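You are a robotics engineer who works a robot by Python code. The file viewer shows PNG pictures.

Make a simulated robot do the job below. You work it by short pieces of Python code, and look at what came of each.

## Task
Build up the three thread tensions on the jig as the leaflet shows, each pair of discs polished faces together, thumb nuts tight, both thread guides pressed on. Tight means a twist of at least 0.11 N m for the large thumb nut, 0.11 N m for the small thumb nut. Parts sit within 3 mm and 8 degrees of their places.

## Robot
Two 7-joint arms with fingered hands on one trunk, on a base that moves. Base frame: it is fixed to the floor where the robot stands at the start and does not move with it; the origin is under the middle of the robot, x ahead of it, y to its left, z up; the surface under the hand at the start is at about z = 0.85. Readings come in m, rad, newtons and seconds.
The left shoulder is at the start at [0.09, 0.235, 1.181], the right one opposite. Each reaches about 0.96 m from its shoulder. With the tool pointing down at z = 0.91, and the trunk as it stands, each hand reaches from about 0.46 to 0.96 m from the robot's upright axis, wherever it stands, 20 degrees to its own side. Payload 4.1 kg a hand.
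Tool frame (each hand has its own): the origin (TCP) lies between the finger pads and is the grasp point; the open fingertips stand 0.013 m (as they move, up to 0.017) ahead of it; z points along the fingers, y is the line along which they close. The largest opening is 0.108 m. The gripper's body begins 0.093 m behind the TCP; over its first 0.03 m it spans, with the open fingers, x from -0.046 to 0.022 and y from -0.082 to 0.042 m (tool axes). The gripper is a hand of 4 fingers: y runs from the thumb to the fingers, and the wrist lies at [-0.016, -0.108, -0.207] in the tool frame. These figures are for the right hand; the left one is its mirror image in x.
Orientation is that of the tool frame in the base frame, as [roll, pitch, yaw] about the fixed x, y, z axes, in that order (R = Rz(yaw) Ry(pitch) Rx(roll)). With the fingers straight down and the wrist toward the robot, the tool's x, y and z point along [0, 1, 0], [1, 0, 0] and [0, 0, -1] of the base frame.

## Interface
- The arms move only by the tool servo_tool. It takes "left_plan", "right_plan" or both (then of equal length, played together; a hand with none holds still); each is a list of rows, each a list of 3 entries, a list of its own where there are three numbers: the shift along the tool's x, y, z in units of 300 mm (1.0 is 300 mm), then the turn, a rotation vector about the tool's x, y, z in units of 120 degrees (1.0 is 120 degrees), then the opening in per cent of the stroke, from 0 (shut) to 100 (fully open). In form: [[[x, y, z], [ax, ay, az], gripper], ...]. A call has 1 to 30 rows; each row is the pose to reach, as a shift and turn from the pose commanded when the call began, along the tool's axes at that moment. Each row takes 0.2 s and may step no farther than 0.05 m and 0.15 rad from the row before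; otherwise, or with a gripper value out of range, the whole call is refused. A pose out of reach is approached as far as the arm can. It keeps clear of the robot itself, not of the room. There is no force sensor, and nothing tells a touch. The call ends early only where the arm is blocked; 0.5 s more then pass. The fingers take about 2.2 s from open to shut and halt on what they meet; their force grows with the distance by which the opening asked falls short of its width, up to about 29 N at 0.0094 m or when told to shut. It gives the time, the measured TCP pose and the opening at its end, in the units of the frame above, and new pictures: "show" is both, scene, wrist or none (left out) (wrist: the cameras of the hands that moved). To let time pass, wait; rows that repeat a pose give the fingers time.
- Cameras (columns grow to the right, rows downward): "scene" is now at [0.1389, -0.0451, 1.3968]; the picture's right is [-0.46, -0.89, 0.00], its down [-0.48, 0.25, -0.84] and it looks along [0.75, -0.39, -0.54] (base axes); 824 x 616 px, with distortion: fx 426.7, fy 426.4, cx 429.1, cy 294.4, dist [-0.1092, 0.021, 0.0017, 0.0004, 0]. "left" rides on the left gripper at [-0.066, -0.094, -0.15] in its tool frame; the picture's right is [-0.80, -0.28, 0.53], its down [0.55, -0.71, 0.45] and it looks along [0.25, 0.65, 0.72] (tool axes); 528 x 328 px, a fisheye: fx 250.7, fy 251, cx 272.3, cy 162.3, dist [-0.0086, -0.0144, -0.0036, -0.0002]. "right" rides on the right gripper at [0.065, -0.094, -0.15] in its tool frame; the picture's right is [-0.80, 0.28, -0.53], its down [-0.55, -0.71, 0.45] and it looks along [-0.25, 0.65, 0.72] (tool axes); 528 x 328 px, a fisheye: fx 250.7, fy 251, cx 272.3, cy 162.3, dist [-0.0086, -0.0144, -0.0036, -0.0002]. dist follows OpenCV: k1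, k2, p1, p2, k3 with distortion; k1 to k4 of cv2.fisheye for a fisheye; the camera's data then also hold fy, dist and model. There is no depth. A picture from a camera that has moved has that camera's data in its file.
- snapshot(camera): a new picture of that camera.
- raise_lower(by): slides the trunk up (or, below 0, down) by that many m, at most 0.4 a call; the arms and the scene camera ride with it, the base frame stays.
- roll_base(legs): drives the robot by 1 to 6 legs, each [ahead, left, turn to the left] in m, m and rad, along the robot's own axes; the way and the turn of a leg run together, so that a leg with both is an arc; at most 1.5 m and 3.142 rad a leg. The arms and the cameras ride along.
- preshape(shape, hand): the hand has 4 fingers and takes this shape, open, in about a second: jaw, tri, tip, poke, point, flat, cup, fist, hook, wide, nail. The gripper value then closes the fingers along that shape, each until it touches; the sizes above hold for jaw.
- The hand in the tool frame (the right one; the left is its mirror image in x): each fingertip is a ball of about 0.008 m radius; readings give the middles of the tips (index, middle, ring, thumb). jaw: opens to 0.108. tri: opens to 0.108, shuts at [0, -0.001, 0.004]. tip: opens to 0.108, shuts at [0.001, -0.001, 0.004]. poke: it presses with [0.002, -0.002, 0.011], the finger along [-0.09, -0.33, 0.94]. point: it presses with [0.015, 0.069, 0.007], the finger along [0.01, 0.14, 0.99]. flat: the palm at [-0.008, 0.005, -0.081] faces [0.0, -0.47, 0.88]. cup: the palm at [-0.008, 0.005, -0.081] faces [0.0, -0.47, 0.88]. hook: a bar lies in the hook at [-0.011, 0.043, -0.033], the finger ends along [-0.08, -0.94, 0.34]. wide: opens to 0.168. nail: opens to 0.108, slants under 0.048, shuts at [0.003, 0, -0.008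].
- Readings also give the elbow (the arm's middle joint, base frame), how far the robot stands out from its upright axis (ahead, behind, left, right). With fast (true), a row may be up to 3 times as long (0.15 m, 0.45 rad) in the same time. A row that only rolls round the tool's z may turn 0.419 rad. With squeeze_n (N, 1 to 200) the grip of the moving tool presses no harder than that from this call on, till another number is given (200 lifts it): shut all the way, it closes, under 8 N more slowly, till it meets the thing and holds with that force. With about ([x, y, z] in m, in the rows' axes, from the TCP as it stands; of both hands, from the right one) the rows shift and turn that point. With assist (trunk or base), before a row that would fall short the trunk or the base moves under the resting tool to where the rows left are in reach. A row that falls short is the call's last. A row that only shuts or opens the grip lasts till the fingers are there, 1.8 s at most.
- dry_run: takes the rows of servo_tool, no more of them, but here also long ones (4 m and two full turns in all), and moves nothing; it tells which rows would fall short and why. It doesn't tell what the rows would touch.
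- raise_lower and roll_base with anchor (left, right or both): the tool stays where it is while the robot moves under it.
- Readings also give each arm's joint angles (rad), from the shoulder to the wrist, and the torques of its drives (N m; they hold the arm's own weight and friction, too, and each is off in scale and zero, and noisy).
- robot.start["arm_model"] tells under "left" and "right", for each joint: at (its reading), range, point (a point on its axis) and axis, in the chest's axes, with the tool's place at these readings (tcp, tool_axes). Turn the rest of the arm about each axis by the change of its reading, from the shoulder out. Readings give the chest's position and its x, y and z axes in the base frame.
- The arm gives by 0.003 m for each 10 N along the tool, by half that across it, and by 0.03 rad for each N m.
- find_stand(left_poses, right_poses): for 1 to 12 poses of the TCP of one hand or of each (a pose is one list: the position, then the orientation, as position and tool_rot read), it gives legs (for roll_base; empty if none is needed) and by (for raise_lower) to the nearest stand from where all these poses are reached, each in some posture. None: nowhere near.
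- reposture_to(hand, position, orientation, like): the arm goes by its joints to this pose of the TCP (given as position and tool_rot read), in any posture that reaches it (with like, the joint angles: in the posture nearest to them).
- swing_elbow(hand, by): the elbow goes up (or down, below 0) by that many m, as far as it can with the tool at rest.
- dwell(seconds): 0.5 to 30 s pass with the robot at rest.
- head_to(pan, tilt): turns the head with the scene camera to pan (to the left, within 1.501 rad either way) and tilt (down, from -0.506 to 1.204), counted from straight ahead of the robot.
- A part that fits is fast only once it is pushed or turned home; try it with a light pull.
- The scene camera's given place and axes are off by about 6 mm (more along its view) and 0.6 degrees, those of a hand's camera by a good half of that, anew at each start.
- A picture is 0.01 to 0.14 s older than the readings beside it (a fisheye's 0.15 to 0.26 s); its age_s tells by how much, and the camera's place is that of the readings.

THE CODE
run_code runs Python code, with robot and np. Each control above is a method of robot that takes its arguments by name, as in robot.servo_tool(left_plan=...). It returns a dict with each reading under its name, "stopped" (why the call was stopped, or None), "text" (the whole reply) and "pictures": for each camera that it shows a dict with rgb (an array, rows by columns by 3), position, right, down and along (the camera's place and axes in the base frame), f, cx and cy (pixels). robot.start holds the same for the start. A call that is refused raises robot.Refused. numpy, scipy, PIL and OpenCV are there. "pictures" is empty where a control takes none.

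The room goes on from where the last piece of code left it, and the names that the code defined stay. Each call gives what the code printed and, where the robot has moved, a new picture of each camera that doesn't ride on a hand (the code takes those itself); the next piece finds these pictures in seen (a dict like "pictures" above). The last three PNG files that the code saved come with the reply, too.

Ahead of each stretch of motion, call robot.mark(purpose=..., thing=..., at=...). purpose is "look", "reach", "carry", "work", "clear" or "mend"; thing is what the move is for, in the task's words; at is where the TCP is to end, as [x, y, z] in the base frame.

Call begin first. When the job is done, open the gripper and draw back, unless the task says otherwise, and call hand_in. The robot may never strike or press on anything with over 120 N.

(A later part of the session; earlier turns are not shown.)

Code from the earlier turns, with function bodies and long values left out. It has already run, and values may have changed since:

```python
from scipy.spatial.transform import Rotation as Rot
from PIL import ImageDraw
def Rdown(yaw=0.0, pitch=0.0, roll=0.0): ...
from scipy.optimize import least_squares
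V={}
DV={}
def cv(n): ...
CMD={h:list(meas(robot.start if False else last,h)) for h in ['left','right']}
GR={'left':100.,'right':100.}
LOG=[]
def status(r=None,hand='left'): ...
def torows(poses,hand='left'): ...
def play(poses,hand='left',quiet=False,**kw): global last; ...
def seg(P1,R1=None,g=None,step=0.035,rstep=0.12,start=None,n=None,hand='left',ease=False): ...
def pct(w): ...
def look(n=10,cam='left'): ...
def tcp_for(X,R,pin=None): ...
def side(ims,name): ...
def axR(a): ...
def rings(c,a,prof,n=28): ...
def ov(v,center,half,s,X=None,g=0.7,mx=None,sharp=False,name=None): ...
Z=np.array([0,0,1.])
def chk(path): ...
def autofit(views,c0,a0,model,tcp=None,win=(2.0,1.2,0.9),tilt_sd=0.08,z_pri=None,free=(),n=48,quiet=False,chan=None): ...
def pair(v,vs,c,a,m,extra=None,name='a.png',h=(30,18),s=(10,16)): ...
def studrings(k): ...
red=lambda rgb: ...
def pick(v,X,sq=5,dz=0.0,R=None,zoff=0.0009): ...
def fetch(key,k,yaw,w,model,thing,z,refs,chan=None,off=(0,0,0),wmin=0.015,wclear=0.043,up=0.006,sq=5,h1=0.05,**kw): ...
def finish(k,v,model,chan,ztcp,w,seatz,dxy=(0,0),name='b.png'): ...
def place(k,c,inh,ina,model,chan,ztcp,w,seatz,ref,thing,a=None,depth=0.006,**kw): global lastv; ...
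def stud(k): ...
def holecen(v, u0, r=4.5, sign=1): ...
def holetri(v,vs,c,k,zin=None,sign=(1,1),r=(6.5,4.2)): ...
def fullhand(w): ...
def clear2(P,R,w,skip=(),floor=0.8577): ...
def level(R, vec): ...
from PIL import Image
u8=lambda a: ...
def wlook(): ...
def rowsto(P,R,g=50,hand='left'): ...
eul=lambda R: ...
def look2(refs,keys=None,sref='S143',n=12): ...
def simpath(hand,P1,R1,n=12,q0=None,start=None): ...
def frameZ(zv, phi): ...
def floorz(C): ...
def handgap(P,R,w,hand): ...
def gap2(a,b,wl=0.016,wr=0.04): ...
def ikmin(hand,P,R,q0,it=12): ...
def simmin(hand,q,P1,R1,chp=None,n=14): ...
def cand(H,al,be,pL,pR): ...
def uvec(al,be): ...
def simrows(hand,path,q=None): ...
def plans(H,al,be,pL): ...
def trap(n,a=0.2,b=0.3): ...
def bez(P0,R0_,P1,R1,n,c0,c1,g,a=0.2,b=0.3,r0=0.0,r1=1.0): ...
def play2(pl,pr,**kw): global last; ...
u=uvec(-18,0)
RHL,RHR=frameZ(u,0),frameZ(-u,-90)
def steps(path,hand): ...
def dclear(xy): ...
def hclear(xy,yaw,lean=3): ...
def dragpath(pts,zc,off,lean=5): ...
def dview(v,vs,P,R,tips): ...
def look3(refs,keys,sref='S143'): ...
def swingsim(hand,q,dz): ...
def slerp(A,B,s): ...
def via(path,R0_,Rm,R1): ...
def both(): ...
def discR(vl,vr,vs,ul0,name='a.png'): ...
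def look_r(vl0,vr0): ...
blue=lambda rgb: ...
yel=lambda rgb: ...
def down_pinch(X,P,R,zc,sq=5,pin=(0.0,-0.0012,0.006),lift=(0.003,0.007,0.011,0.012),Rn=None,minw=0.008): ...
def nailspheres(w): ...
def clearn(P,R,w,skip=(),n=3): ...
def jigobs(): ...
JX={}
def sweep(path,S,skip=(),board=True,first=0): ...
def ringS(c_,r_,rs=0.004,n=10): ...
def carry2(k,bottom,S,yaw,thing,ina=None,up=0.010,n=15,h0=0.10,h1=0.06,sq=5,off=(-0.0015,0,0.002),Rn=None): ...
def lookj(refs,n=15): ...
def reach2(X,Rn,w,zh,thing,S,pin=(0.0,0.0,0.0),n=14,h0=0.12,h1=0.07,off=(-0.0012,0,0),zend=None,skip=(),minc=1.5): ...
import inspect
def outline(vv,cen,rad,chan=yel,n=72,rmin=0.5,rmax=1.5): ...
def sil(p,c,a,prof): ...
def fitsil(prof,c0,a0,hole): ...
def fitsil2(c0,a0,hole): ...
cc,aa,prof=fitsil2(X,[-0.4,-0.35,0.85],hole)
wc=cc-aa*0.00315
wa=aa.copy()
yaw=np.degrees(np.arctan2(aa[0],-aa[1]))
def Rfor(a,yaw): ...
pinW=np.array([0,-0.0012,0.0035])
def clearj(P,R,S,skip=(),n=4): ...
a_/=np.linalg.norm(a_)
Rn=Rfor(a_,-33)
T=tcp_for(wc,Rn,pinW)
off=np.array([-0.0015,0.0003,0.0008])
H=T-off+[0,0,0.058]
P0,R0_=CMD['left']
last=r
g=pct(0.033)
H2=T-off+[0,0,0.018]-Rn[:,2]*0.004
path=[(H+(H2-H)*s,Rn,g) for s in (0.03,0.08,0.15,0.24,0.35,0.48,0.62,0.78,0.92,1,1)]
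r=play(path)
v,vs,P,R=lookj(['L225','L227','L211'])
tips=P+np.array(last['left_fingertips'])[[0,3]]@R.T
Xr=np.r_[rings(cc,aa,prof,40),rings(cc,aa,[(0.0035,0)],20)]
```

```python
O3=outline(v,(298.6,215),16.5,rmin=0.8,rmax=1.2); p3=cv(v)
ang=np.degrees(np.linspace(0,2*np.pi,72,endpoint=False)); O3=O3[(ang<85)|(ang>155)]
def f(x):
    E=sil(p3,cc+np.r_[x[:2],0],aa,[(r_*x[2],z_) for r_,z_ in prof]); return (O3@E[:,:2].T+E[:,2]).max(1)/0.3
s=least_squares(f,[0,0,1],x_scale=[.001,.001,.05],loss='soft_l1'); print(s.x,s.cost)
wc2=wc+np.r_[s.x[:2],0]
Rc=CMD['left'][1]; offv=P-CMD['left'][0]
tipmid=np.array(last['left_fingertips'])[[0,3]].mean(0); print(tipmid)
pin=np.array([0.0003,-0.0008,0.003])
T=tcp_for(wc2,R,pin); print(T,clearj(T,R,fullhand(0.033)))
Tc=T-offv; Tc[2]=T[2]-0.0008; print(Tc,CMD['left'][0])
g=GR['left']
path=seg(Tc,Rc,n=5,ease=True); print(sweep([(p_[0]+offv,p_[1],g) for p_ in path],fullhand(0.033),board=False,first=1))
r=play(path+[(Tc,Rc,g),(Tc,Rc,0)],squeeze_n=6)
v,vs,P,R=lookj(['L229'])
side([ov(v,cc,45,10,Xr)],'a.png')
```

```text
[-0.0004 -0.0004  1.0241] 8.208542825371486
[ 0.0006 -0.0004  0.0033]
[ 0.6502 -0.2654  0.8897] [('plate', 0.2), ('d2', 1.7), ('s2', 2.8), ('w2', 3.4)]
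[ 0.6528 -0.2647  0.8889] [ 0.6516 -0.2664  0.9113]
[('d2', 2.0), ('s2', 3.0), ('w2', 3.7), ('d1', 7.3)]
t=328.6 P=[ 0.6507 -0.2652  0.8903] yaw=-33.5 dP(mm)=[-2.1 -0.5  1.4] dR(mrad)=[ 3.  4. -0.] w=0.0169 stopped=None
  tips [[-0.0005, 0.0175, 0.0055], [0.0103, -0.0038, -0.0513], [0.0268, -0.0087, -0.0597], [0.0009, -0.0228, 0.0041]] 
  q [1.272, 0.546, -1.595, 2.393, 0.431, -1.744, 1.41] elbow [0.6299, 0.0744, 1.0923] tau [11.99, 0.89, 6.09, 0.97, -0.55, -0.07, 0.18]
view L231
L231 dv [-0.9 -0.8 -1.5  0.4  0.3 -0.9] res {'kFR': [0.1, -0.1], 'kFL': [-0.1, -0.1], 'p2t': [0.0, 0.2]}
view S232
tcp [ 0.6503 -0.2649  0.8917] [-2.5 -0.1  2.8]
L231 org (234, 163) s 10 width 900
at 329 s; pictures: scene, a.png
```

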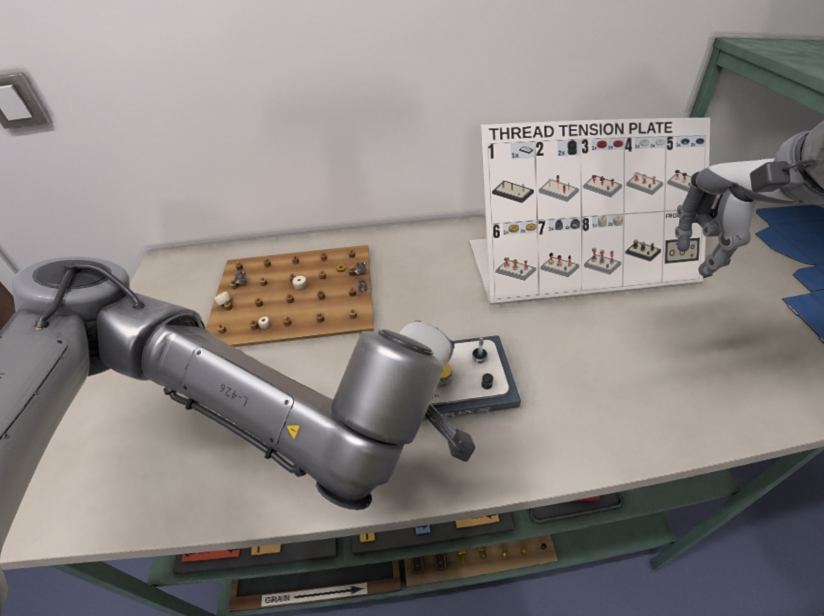

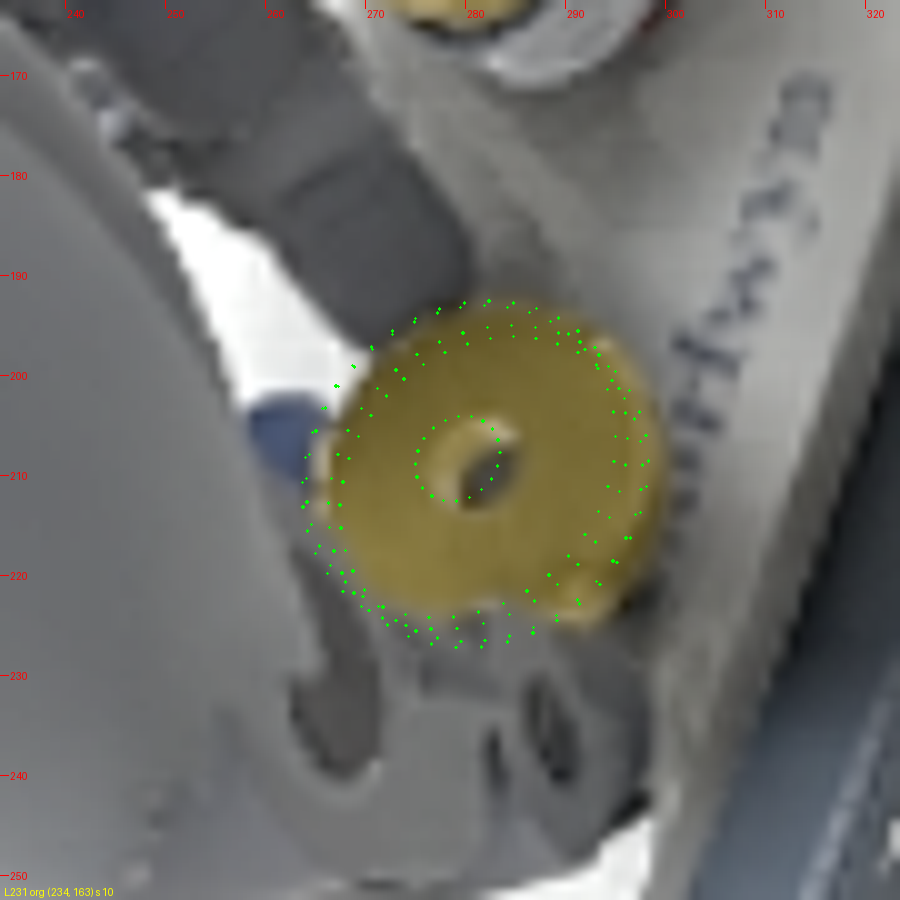

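```python
up=np.array([-0.15,-0.17,1.0])
path=[(Tc+up*dz,Rc,0) for dz in (0.0005,0.001,0.001,0.003,0.006,0.010,0.014,0.014)]
r=play(path,squeeze_n=6)
v,vs,P,R=lookj(['L231','L229'])
c0=cc+(P-np.array([0.6503,-0.2649,0.8917]))
side([ov(v,c0,45,10,np.r_[rings(c0,aa,prof,40),rings(c0,aa,[(0.0035,0)],20)])],'a.png')
```

```text
t=330.6 P=[ 0.6495 -0.2669  0.9041] yaw=-33.6 dP(mm)=[-1.2  0.2  1.2] dR(mrad)=[-1.  2. -2.] w=0.0172 stopped=None
  tips [[-0.0005, 0.0175, 0.0055], [0.0097, -0.004, -0.0587], [0.0276, -0.0059, -0.0671], [0.0017, -0.0209, 0.0051]] 
  q [1.286, 0.545, -1.569, 2.412, 0.457, -1.765, 1.41] elbow [0.6308, 0.071, 1.0999] tau [13.07, 1.56, 8.66, 2.11, -1.27, -0.55, 0.2]
view L233
L233 dv [-0.6  0.9 -0.1 -0.3  0.1  0.5] res {'tw': [-0.0, 0.0], 'tn': [0.2, 0.1], 'kFR': [0.0, 0.1], 'kFL': [0.0, -0.0], 'p2t': [-0.2, -0.2]}
view S234
tcp [ 0.6492 -0.2665  0.9043] [-1.4  0.6  1.3]
L233 org (234, 163) s 10 width 900
at 331 s; pictures: scene, a.png
```

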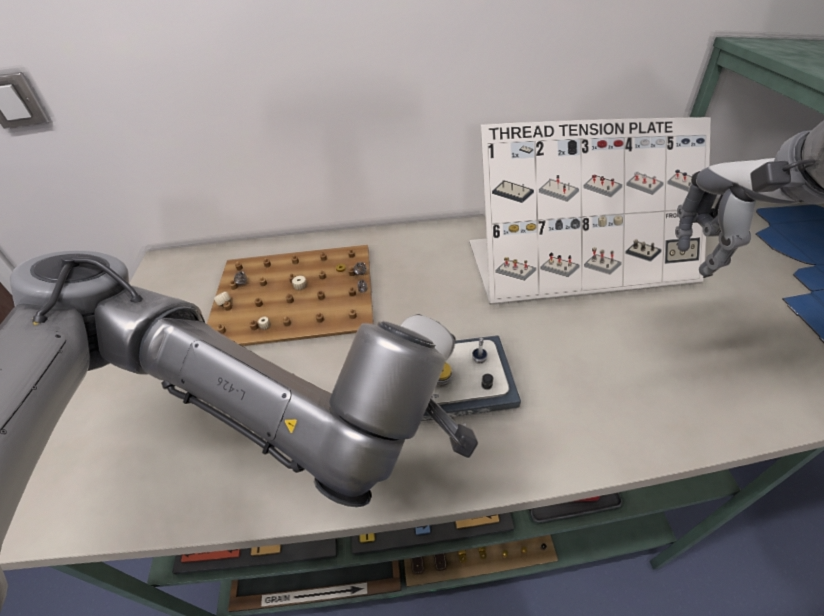

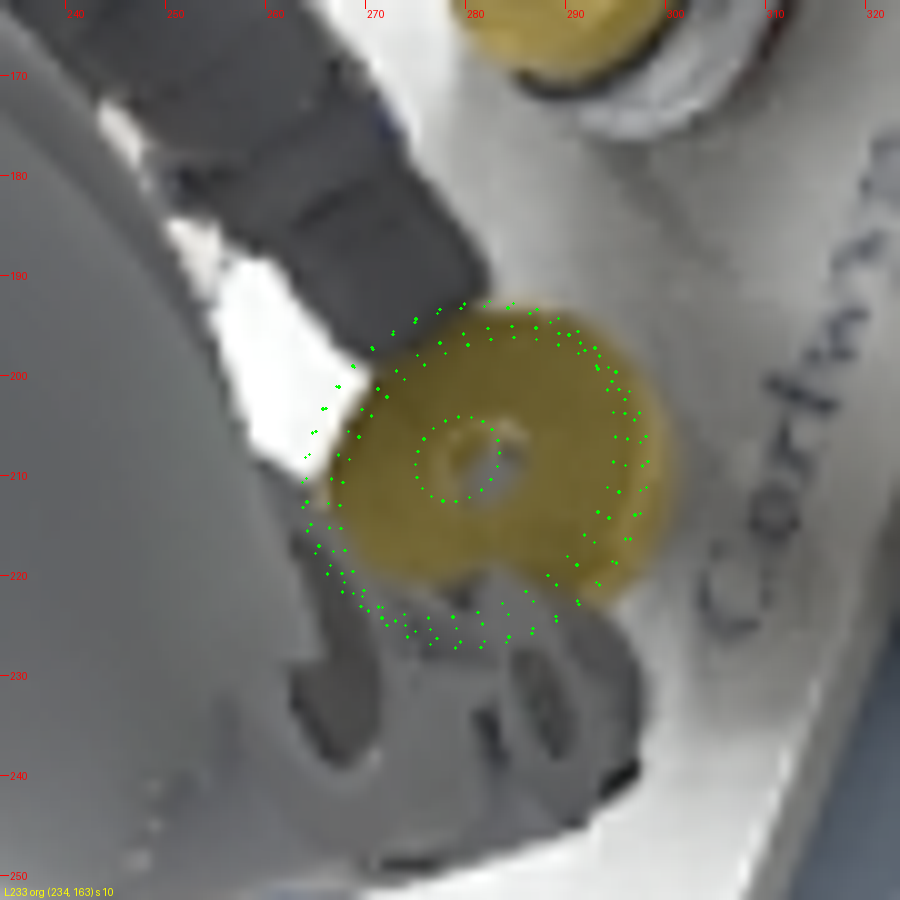

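```python
MW3=[(0.0131,0,'all'),(0.0034,0,'all',('left',)),(0.0136,-0.0055,'near')]
cin=c0+R@np.array([-0.0015,0,0.001])
for z_ in (0,):
    c,a,m=autofit([v],cin,aa,MW3,(P,R),win=(2.5,1.5,1.0),tilt_sd=0.08,z_pri=(c0[2]-0.0012,0.001))
print('in hand',R.T@(c-a*0.00315-P),R.T@a)
side([ov(v,c,45,10,rings(c,a,m,40))],'a.png')
```

```text
fit [ 0.6482 -0.2669  0.9003] tilt [-16.6 -26.7] rms 0.38 sd [0.9 0.2 0.8 1.2 1.4] n {('L233', 0): 34, ('L233', 1): 11, ('L233', 2): 9} model 
in hand [-0.0017 -0.0011  0.0065] [-0.1816  0.0691 -0.9809]
L233 org (236, 163) s 10 width 900
at 331 s; pictures: a.png
```

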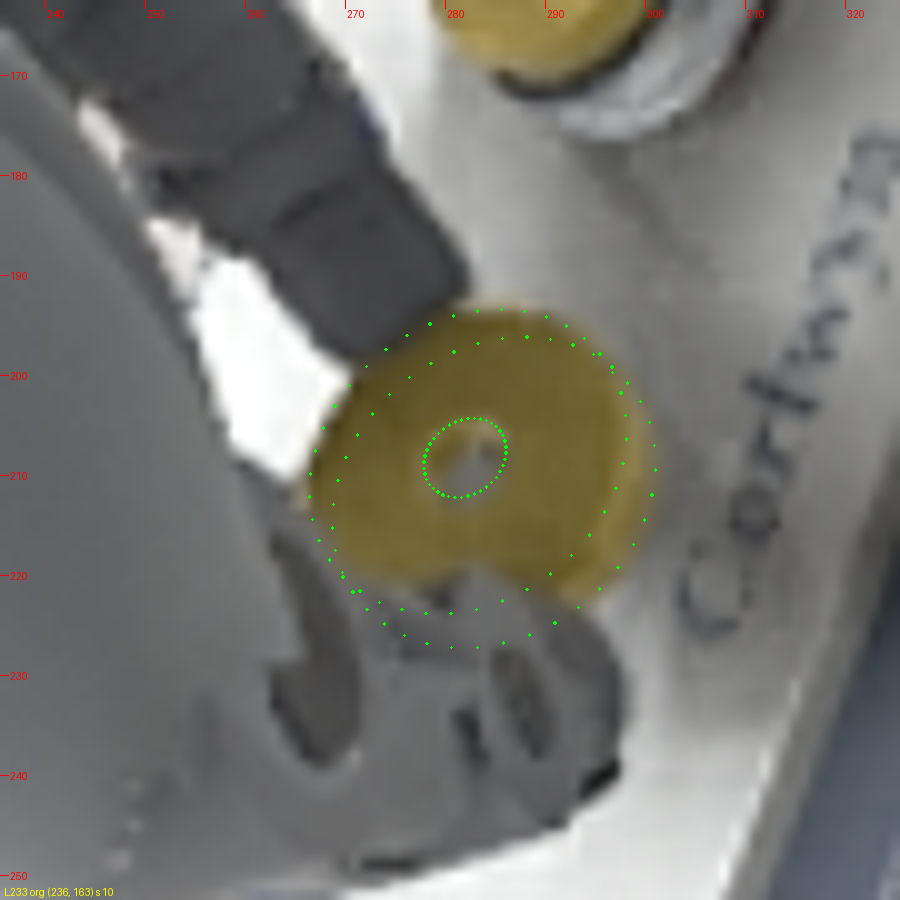

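```python
ina=R.T@a; bottom=R.T@(c-a*0.0063-P)
S=np.r_[fullhand(0.022),ringS(0.0136,0.0065,0.003) if False else np.zeros((0,4))]
t_=np.linspace(0,2*np.pi,16,endpoint=False); mid=R.T@(c-a*0.00315-P); B=axR(-ina)
S=np.r_[S,np.c_[mid+0.0105*(np.cos(t_)[:,None]*B[:,0]+np.sin(t_)[:,None]*B[:,1]),np.full(16,0.0034)]]
r=carry2('s1',bottom,S,-68,'large brass washer onto left stud',ina=ina,up=0.007,n=11,h0=0.05,h1=0.025,sq=6,off=(-0.0015,0.0003,0.001))
v,vs,P,R=lookj(['L225','L227','L233'])
c,a,m=autofit([v,vs],P+R@(bottom+ina*0.0063),R@ina,MW3,(P,R),win=(2.0,1.3,1.0),tilt_sd=0.06)
print((c-a*0.0063-stud('s1'))*1000,'in hand',R.T@(c-a*0.00315-P),R.T@a)
pair(v,vs,c,a,m,studrings('s1'),h=(45,24),s=(8,14))
```

```text
[('d1', 6.4), ('s1', 7.2), ('s2', 8.8), ('d2', 10.4)] (0.01, 0.129) [0.   0.08 0.25 1.1 ]
12 every row is in reach
t=333.3 P=[ 0.6731 -0.2463  0.936 ] yaw=-67.5 dP(mm)=[-0.8  0.1 -2.1] dR(mrad)=[-1. -1.  2.] w=0.0198 stopped=None
  tips [[-0.0011, 0.017, 0.0042], [0.0088, -0.0033, -0.0598], [0.0276, -0.0059, -0.0671], [0.0004, -0.0218, 0.0033]] 
  q [1.278, 0.976, -1.351, 2.279, 1.241, -0.719, 0.529] elbow [0.573, 0.2192, 1.1679] tau [13.39, 3.44, 10.25, 0.86, -0.83, 0.96, 0.2]
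view L235
L235 dv [ 0.1  1.  -0.6 -0.   0.5 -0.3] res {'tn': [-0.3, 0.0], 'kFR': [1.4, -0.1], 'kFL': [-0.1, 0.1], 'kBL': [0.3, 0.3], 'tC': [-0.2, -0.1], 'tw': [-0.0, -0.2]}
view S236
tcp [ 0.672  -0.246   0.9382] [-1.8  0.4  0.1]
fit [ 0.6675 -0.2451  0.937 ] tilt [-7.9  1.1] rms 0.42 sd [0.1 0.1 0.2 1.  1. ] n {('L235', 0): 32, ('L235', 1): 11, ('L235', 2): 9, ('S236', 0): 16, ('S236', 2): 9} model 
[-1.0716  1.4134  8.0077] in hand [-0.0026 -0.0026  0.0046] [-0.2966  0.0031 -0.955 ]
L235 org (237, 163) s 8 width 720
S236 org (369, 334) s 14 width 672
at 333 s; pictures: scene, a.png
```

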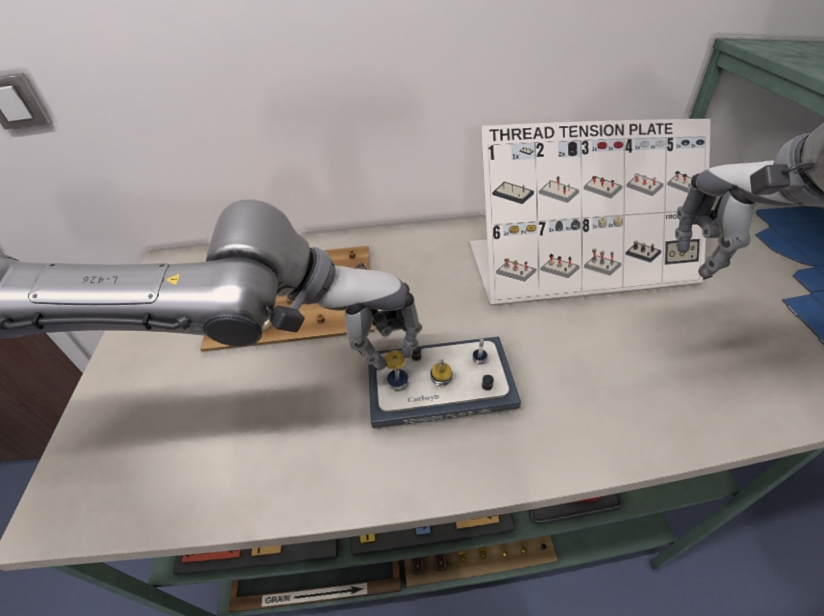

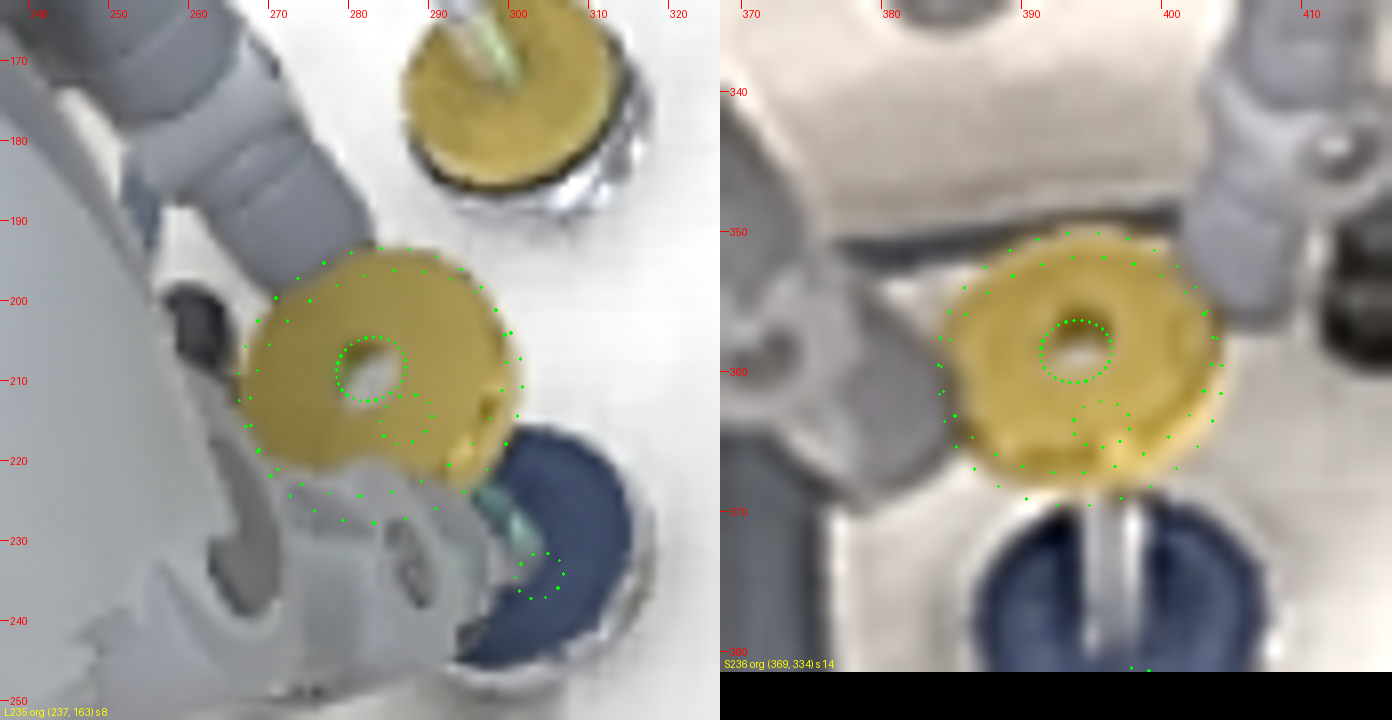

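```python
vb=look(60); DV[vb]=DV[v].copy(); vsb=look(60,'scene'); DV[vsb]=DV[vs].copy()
def z_(vv,cen,h,s,sharp=False): return ov(vv,cen,h,s,None,g=1.0,sharp=sharp)
side([z_('S226',[396.5,358],14,22),z_(vsb,[394.5,359],14,22),z_(vsb,[441,371],14,22)],'a.png')
side([z_('L225',[281,206],22,14),z_(vb,[284,210],22,14),z_('L221',[276,203],22,14)],'b.png')
ks=[k for k in ('S204','S206','S208','S210','S212','S222','S224') if k in V]
side([z_(k,V[k]['tcp'][0]+np.array([0,0,-0.003]) if 'tcp' in V[k] else cv(k)['tcp'][0],16,8) for k in ks],'c.png')
```

```text
view L237
view S238
S226 org (382, 344) s 22 width 616
S238 org (380, 345) s 22 width 616
S238 org (427, 357) s 22 width 616
L225 org (259, 184) s 14 width 616
L237 org (262, 188) s 14 width 616
L221 org (254, 181) s 14 width 616
S204 org (313, 264) s 8 width 256
S206 org (315, 270) s 8 width 256
S208 org (314, 265) s 8 width 256
S210 org (314, 265) s 8 width 256
S212 org (425, 339) s 8 width 256
S222 org (340, 290) s 8 width 256
S224 org (337, 284) s 8 width 256
at 333 s; pictures: a.png, b.png, c.png
```

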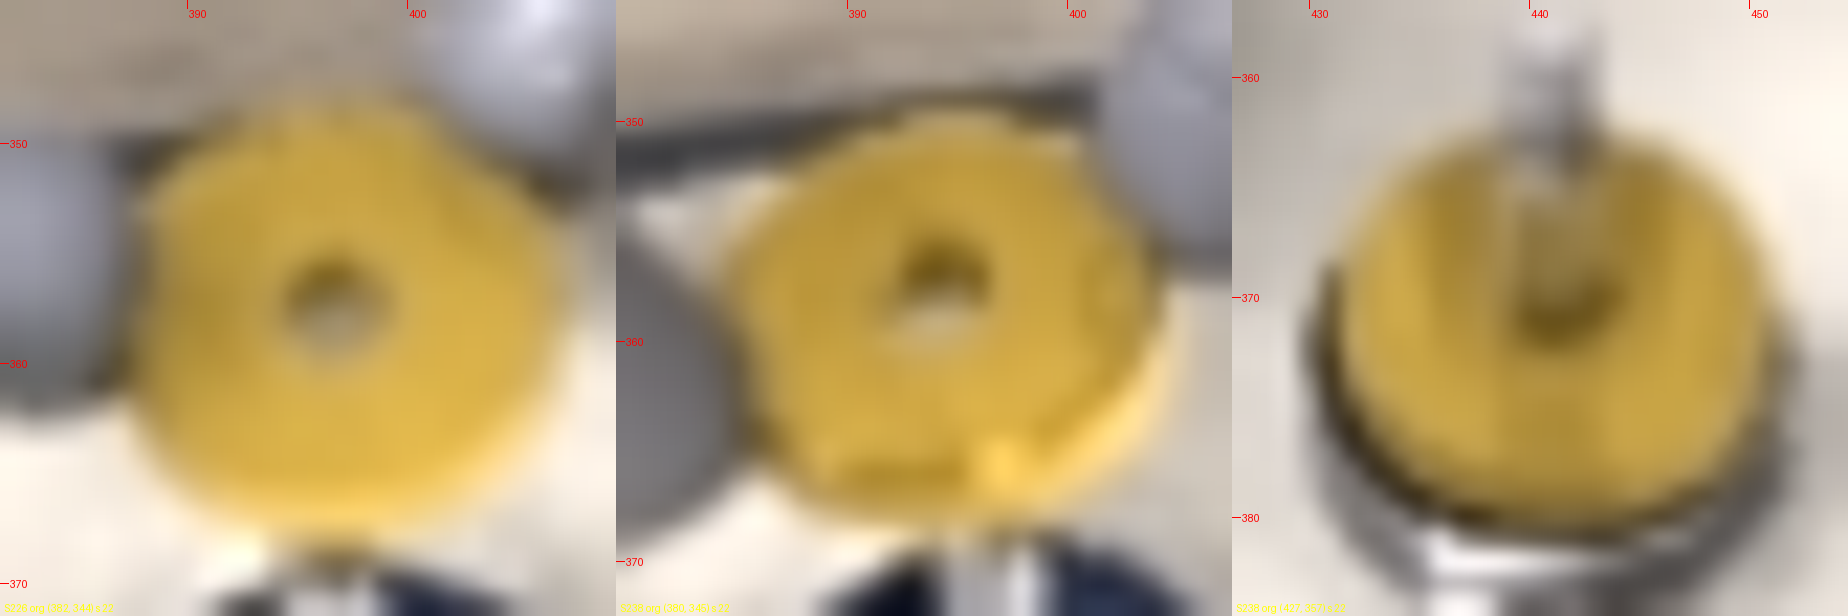

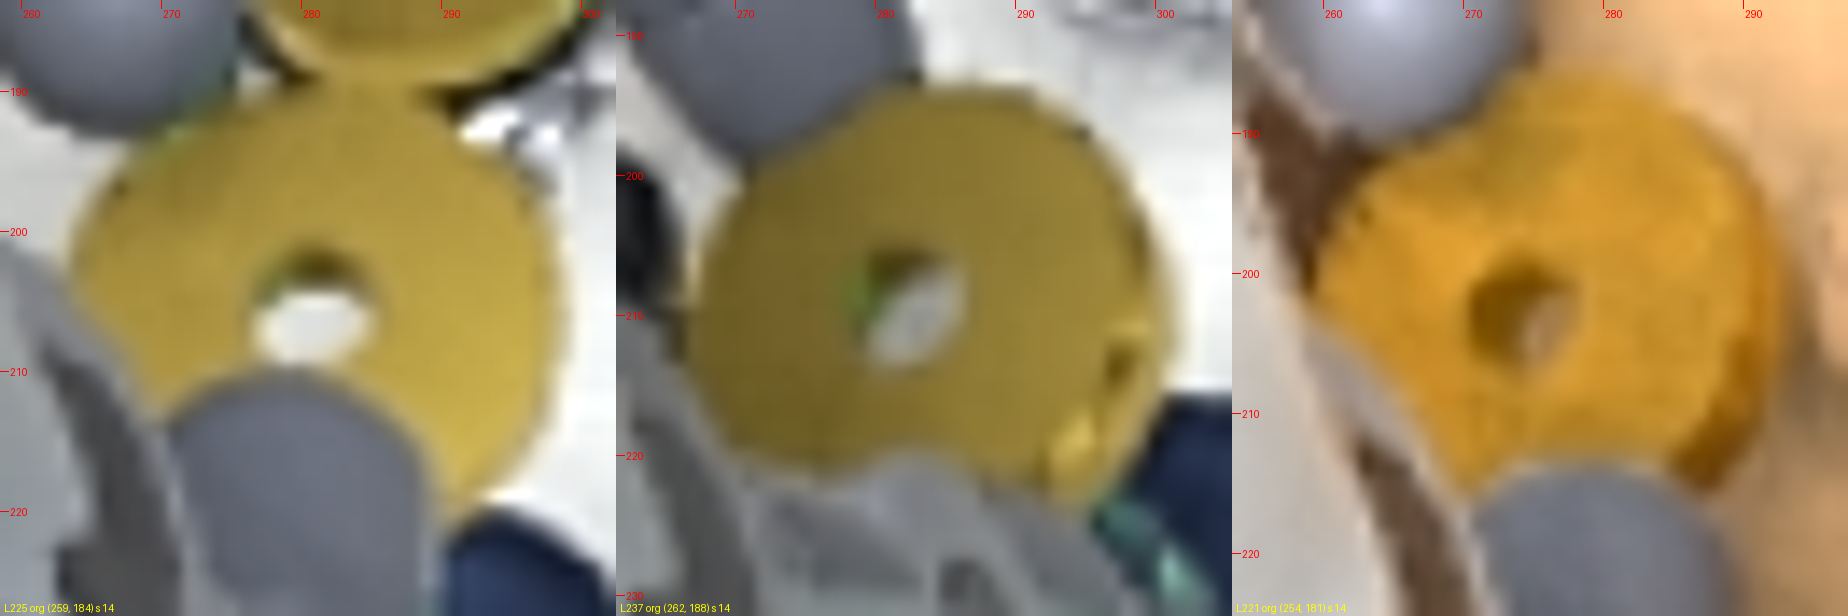

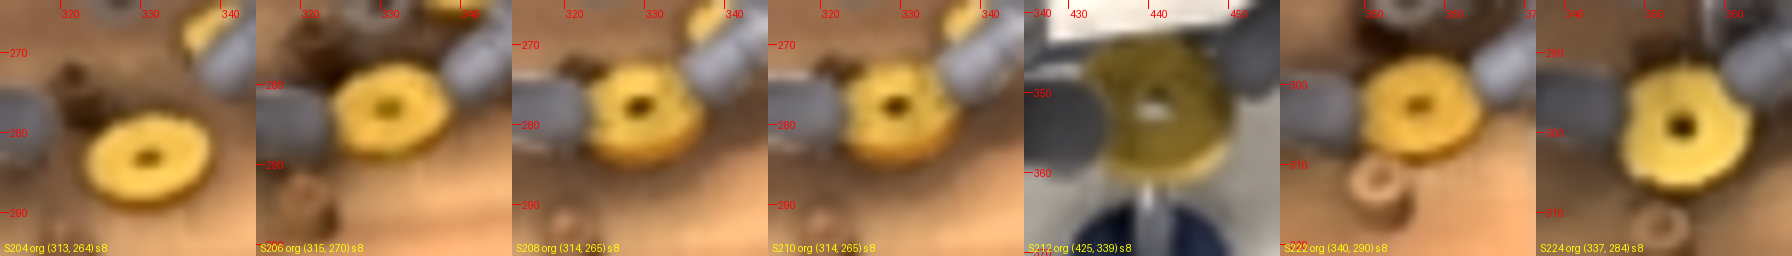

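```python
ks=[k for k in V if k[1:].isdigit() and 173<=int(k[1:])<=198]; print(ks)
def th(k,s=0.6): 
    im=Image.fromarray(u8(V[k]['rgb'])); im=im.resize((int(im.width*s),int(im.height*s))); ImageDraw.Draw(im).text((5,5),k,fill=(255,0,0)); return im
side([th(k,0.75) for k in ks if k[0]=='S'][:3],'a.png'); side([th(k,0.75) for k in ks if k[0]=='S'][3:6],'b.png'); side([th(k,0.9) for k in ['L178','R179','L181','R182'] if k in V],'c.png')
import glob; print(glob.glob('pics/*')[:5], open('printed.txt').read()[:200])
import linecache; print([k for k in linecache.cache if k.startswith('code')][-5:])
```

```text
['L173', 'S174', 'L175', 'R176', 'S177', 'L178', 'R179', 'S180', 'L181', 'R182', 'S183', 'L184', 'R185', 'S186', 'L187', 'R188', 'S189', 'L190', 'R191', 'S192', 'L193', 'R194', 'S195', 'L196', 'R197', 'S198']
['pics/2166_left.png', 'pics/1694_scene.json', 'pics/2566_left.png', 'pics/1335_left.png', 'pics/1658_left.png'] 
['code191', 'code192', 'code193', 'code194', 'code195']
at 333 s; pictures: a.png, b.png, c.png
```

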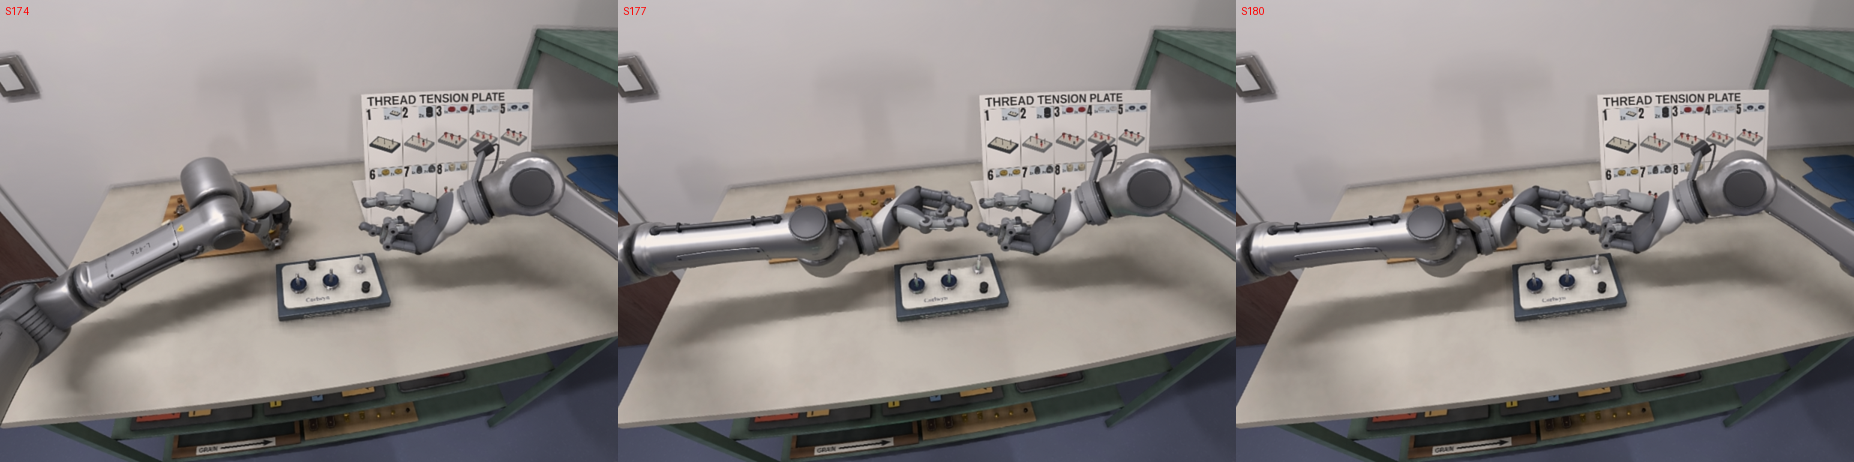

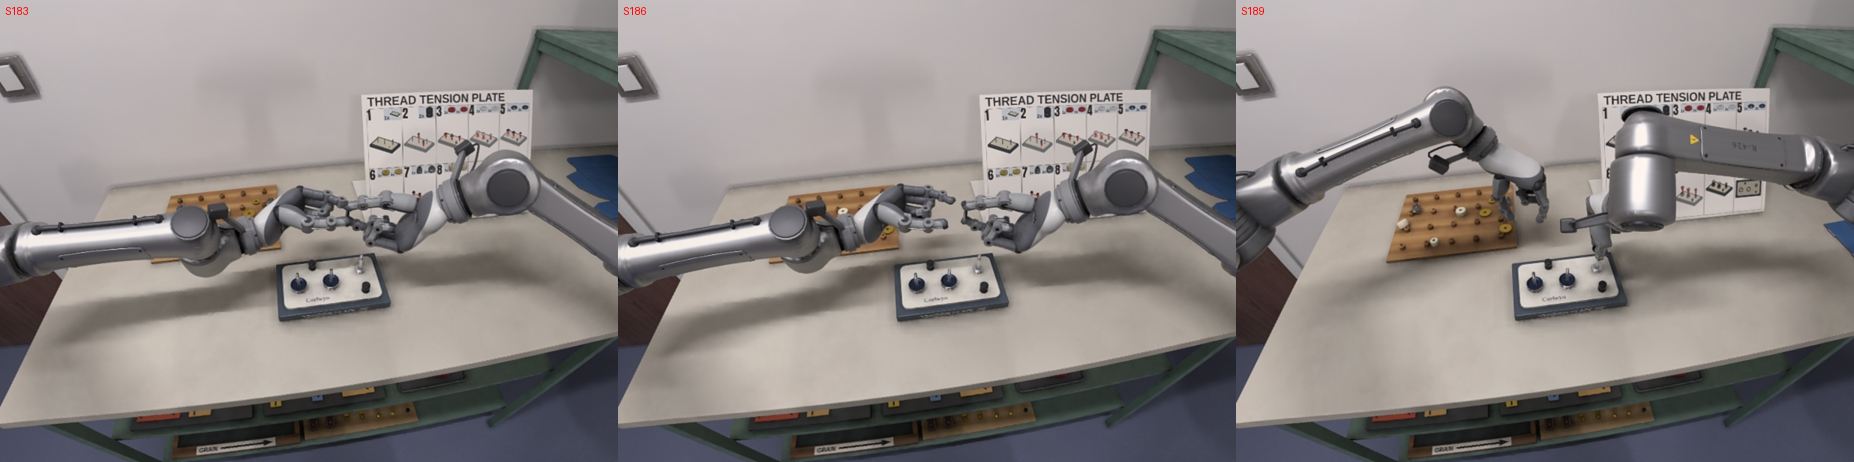

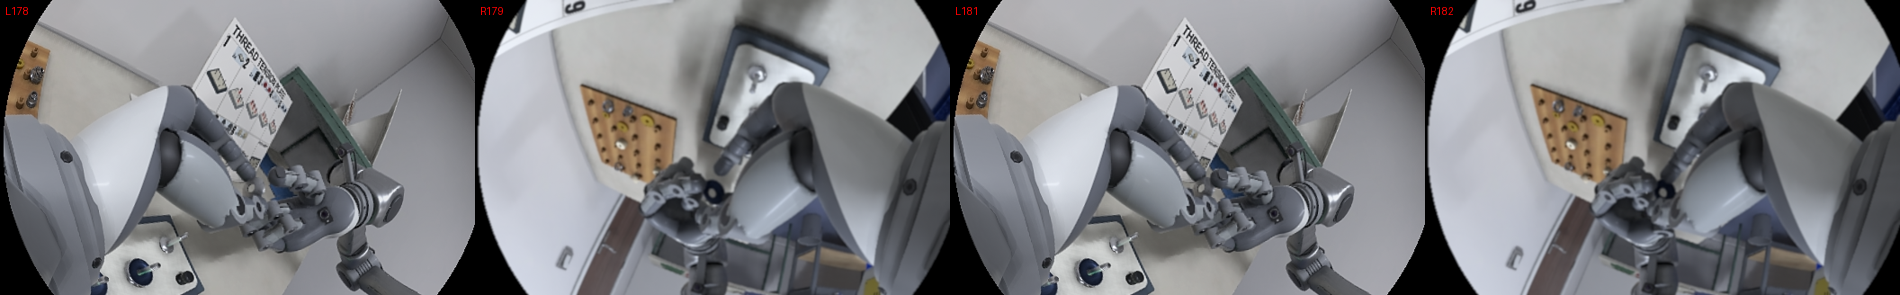

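```python
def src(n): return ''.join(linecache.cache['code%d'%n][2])
idx=[int(k[4:]) for k in linecache.cache if k.startswith('code')]
hits=[n for n in idx if 'play2(' in src(n) or "'right'" in src(n)]; print(hits)
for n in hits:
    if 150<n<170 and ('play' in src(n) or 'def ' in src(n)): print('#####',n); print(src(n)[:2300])
```

```text
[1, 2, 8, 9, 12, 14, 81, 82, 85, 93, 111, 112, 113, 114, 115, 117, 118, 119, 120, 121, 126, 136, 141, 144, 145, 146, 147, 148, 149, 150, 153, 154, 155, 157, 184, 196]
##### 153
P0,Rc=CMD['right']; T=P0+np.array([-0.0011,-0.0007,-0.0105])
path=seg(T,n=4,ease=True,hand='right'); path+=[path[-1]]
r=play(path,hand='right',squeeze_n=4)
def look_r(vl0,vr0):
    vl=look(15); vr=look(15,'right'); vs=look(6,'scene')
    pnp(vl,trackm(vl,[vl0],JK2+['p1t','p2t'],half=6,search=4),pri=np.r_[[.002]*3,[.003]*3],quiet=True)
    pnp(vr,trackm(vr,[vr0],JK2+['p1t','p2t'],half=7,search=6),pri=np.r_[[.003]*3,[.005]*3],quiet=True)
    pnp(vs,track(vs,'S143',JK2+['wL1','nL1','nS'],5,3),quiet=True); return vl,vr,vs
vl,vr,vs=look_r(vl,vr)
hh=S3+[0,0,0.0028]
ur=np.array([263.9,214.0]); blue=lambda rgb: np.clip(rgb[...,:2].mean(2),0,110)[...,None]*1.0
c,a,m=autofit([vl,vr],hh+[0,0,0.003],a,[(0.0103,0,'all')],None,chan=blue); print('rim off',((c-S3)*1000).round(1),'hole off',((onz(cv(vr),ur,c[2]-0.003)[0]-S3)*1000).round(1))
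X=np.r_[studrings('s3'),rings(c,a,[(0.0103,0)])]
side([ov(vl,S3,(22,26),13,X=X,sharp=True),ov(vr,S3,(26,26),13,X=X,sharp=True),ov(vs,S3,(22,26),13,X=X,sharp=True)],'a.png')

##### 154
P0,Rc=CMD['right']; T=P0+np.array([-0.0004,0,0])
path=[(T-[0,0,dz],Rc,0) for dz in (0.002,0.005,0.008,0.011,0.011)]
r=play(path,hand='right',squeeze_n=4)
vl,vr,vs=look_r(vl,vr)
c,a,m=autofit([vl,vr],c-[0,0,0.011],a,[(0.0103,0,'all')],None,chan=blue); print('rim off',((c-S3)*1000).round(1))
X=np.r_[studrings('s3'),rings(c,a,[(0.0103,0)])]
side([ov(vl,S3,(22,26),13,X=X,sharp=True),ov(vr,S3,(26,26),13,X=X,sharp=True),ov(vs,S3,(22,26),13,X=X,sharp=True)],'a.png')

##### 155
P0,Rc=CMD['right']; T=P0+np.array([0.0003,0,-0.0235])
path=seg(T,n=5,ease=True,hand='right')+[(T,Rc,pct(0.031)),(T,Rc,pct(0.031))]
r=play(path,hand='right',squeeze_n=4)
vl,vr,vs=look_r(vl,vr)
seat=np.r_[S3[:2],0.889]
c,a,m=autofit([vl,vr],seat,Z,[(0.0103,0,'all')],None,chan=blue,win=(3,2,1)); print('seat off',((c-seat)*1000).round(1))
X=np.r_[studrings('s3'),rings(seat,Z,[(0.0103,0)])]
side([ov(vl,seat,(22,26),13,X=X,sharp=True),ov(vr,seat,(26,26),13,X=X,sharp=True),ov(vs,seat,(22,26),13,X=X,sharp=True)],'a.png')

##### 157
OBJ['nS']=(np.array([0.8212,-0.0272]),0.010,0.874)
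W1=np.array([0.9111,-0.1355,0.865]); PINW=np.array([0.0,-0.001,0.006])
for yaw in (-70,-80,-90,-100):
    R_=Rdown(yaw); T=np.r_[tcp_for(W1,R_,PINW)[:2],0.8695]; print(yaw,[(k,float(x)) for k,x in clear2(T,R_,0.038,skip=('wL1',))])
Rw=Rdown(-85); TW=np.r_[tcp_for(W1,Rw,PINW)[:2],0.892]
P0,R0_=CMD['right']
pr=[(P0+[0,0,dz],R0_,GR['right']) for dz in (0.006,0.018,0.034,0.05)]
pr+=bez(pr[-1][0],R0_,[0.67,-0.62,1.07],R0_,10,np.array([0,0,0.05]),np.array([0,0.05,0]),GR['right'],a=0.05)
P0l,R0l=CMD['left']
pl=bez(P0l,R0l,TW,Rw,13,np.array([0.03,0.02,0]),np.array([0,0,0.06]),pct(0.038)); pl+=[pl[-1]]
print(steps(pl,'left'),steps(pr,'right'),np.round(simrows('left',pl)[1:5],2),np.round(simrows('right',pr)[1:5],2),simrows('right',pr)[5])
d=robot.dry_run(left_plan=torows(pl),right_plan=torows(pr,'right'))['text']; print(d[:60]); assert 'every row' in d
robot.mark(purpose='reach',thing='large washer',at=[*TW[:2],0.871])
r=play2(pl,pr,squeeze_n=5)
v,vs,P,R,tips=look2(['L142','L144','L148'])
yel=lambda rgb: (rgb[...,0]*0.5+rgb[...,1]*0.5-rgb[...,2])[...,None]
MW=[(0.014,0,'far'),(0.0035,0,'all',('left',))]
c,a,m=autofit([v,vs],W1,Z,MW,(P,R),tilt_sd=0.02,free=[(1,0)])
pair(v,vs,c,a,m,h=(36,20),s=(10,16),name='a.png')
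at 333 s; pictures: none, as the robot has not moved
```

```python
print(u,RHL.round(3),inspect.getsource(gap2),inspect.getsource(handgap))
RHR=LOG[97][2]; H=np.array([0.700,-0.338,1.035])
midL=np.array([-0.0024,-0.0024,0.0048]); inaL=np.array([-0.26,0.02,-0.965]); inaL/=np.linalg.norm(inaL)
aw=RHL@inaL; print('washer axis',aw)
def rot_to(z0,z1):
    w=np.cross(z0,z1); s_=np.linalg.norm(w); return Rot.from_rotvec(w/s_*np.arctan2(s_,z0@z1)).as_matrix() if s_>1e-9 else np.eye(3)
RR=rot_to(RHR[:,2],aw)@RHR; TR=H-RR@np.array([0,-0.001,0.004+0.030])
P0,R0_=CMD['left']; P0r,R0r=CMD['right']
for n in (21,):
    pl=via(bez(P0,R0_,H-RHL@midL,RHL,n,np.array([0,0,0.10]),u*0.05,0),R0_,Rdown(-105,20,0),RHL)
    pl=[(P0+[0,0,0.005],R0_,0),(P0+[0,0,0.014],R0_,0)]+via(bez(P0+[0,0,0.014],R0_,H-RHL@midL,RHL,n,np.array([0,0,0.08]),u*0.05,0),R0_,Rdown(-105,20,0),RHL); pl+=[pl[-1]]
    pr=bez(P0r,R0r,TR,RR,n+2,np.array([0,0,0.0]),-aw*0.08,pct(0.04)); pr+=[pr[-1]]
    for h,p_ in (('left',pl),('right',pr)):
        res=simrows(h,p_); print(h,steps(p_,h),np.round(res[1:5],2),res[5].round(2),res[6].round(2),res[0].round(2))
    print([round(gap2(a_,b_,0.022,0.04)*1000) for a_,b_ in zip(pl,pr)])
    print([round(handgap(p_[0],p_[1],0.022,'left')*1000) for p_ in pl]); print([round(handgap(p_[0],p_[1],0.04,'right')*1000) for p_ in pr])
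    print(robot.dry_run(left_plan=torows(pl),right_plan=torows(pr,'right'))['text'][:200])
for yw in (-20,-10,0,10,20):
    Rr=Rdown(yw); T=stud('s1')+[0,0,0.016]
    pp=bez(TR,RR,T,Rr,24,aw*0.03,np.array([0,0,0.07]),0,r1=0.92)
    res=simrows('right',pr+pp); print(yw,np.round(res[1:5],2),res[5].round(2),res[6].round(2),res[0].round(2))
```

```text
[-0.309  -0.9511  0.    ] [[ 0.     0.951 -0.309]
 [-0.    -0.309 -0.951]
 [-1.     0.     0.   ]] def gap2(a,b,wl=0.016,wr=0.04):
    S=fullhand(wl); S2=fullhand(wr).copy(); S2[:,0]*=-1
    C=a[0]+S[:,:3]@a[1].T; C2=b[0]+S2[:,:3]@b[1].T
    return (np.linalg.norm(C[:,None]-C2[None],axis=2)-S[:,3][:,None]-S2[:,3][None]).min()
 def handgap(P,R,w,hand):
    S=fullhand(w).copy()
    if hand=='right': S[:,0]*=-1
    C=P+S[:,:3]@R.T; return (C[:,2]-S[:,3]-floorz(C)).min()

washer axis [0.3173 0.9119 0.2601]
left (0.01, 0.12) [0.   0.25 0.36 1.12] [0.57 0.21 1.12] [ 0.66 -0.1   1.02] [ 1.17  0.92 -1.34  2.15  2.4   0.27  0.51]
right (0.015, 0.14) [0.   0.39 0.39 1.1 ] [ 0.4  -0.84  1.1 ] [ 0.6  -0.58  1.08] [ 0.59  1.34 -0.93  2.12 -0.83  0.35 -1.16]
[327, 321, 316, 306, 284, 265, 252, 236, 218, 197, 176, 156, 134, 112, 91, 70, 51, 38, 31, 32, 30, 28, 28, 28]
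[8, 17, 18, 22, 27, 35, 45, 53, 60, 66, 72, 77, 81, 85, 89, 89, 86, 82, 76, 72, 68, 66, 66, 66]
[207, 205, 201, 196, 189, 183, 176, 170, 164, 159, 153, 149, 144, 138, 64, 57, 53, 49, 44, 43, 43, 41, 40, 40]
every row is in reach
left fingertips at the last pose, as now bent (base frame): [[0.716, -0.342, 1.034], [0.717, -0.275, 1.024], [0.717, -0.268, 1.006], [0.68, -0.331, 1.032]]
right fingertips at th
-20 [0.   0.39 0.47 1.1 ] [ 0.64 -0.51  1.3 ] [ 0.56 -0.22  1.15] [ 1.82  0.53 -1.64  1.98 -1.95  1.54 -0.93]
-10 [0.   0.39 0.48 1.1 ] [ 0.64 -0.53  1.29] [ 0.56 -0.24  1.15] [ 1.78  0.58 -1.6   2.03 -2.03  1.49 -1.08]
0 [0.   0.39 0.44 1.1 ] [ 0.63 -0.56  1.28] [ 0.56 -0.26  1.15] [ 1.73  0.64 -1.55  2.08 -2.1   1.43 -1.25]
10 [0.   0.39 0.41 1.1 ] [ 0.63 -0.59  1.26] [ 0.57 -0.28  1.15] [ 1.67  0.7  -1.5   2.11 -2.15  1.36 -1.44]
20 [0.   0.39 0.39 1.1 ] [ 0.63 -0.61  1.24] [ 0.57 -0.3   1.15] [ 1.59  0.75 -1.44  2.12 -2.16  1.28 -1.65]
at 333 s; pictures: scene
```

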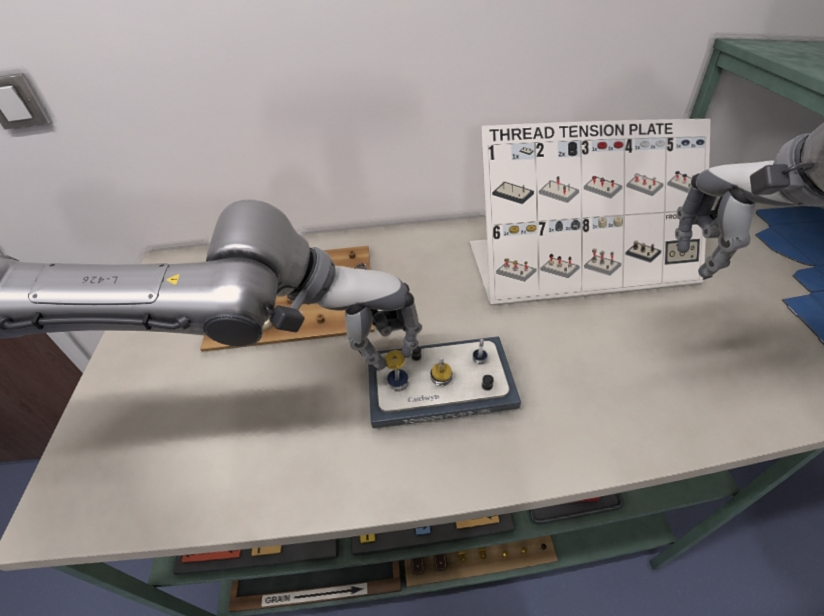

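```python
print([ (i,LOG[i][4]['right_elbow']) for i in (83,97,101,106)])
n=21
pl=[(P0+[0,0,0.005],R0_,0),(P0+[0,0,0.014],R0_,0)]+via(bez(P0+[0,0,0.014],R0_,H-RHL@midL,RHL,n,np.array([0,0,0.08]),-u*0.05,0),R0_,Rdown(-105,20,0),RHL); pl+=[pl[-1]]
pr=bez(P0r,R0r,TR,RR,n+2,np.array([0,0,0.0]),u*0.08+[0,0,0.01],pct(0.04)); pr+=[pr[-1]]
ok=True
for h,p_ in (('left',pl),('right',pr)):
    res=simrows(h,p_); print(h,steps(p_,h),np.round(res[1:5],2),res[5].round(2),res[0].round(2)); ok&=steps(p_,h)[1]<0.15 and res[4]>1.03
g2=[round(gap2(a_,b_,0.022,0.04)*1000) for a_,b_ in zip(pl,pr)]; print(g2)
d=robot.dry_run(left_plan=torows(pl),right_plan=torows(pr,'right'))['text']; assert ok and 'every row' in d and min(g2)>20
robot.mark(purpose='mend',thing='large washer that flipped in its fall: turn it back by passing it to the right hand',at=H.tolist())
r=play2(pl,pr,squeeze_n=6)
vl=look(20); vr=look(20,'right'); vs=look(8,'scene')
side([ov(vl,H,(40,40),8),ov(vr,H,(40,40),8),ov(vs,H,(30,32),10)],'a.png')
```

```text
[(83, [0.412, -0.8096, 1.0375]), (97, [0.4393, -0.7938, 1.0296]), (101, [0.5721, -0.7191, 1.1498]), (106, [0.3044, -0.853, 1.2933])]
left (0.009, 0.12) [0.   0.25 0.36 1.11] [0.57 0.21 1.11] [ 1.13  0.91 -1.28  2.14  2.51  0.22  0.39]
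right (0.015, 0.14) [0.   0.39 0.4  1.1 ] [ 0.4  -0.84  1.1 ] [ 0.59  1.33 -0.93  2.12 -0.84  0.36 -1.16]
[327, 321, 317, 306, 284, 266, 256, 244, 229, 212, 195, 178, 158, 138, 117, 95, 75, 59, 47, 39, 32, 29, 28, 28]
t=338.2 P=[ 0.703  -0.3334  1.0321] yaw=-18.3 dP(mm)=[-0.8  0.8 -0.5] dR(mrad)=[ 0.  2. -5.] w=0.017 stopped=None
  tips [[-0.0002, 0.0152, 0.0042], [0.0087, -0.0029, -0.0581], [0.027, -0.0061, -0.0663], [0.0004, -0.0218, 0.0033]] 
  q [1.145, 0.92, -1.297, 2.159, 2.478, 0.241, 0.424] elbow [0.5684, 0.2119, 1.1173] tau [13.46, 3.56, 11.3, 1.41, -0.57, 0.53, 0.08]
t=338.2 P=[ 0.6877 -0.3675  1.0267] yaw=71.8 dP(mm)=[-1.6  1.3  1.5] dR(mrad)=[ 0.  2. -2.] w=0.0363 stopped=None
  tips [[-0.0003, 0.0284, 0.0049], [-0.0087, -0.0048, -0.0508], [-0.0264, -0.0084, -0.0603], [-0.0015, -0.0276, 0.0034]] 
  q [0.595, 1.346, -0.935, 2.136, -0.85, 0.344, -1.136] elbow [0.397, -0.8433, 1.1087] tau [11.05, 10.8, 7.56, 3.84, 0.95, -0.26, -0.01]
view L239
view R240
view S241
L239 org (242, 171) s 8 width 640
R240 org (209, 179) s 8 width 640
S241 org (432, 249) s 10 width 600
at 338 s; pictures: scene, a.png
```

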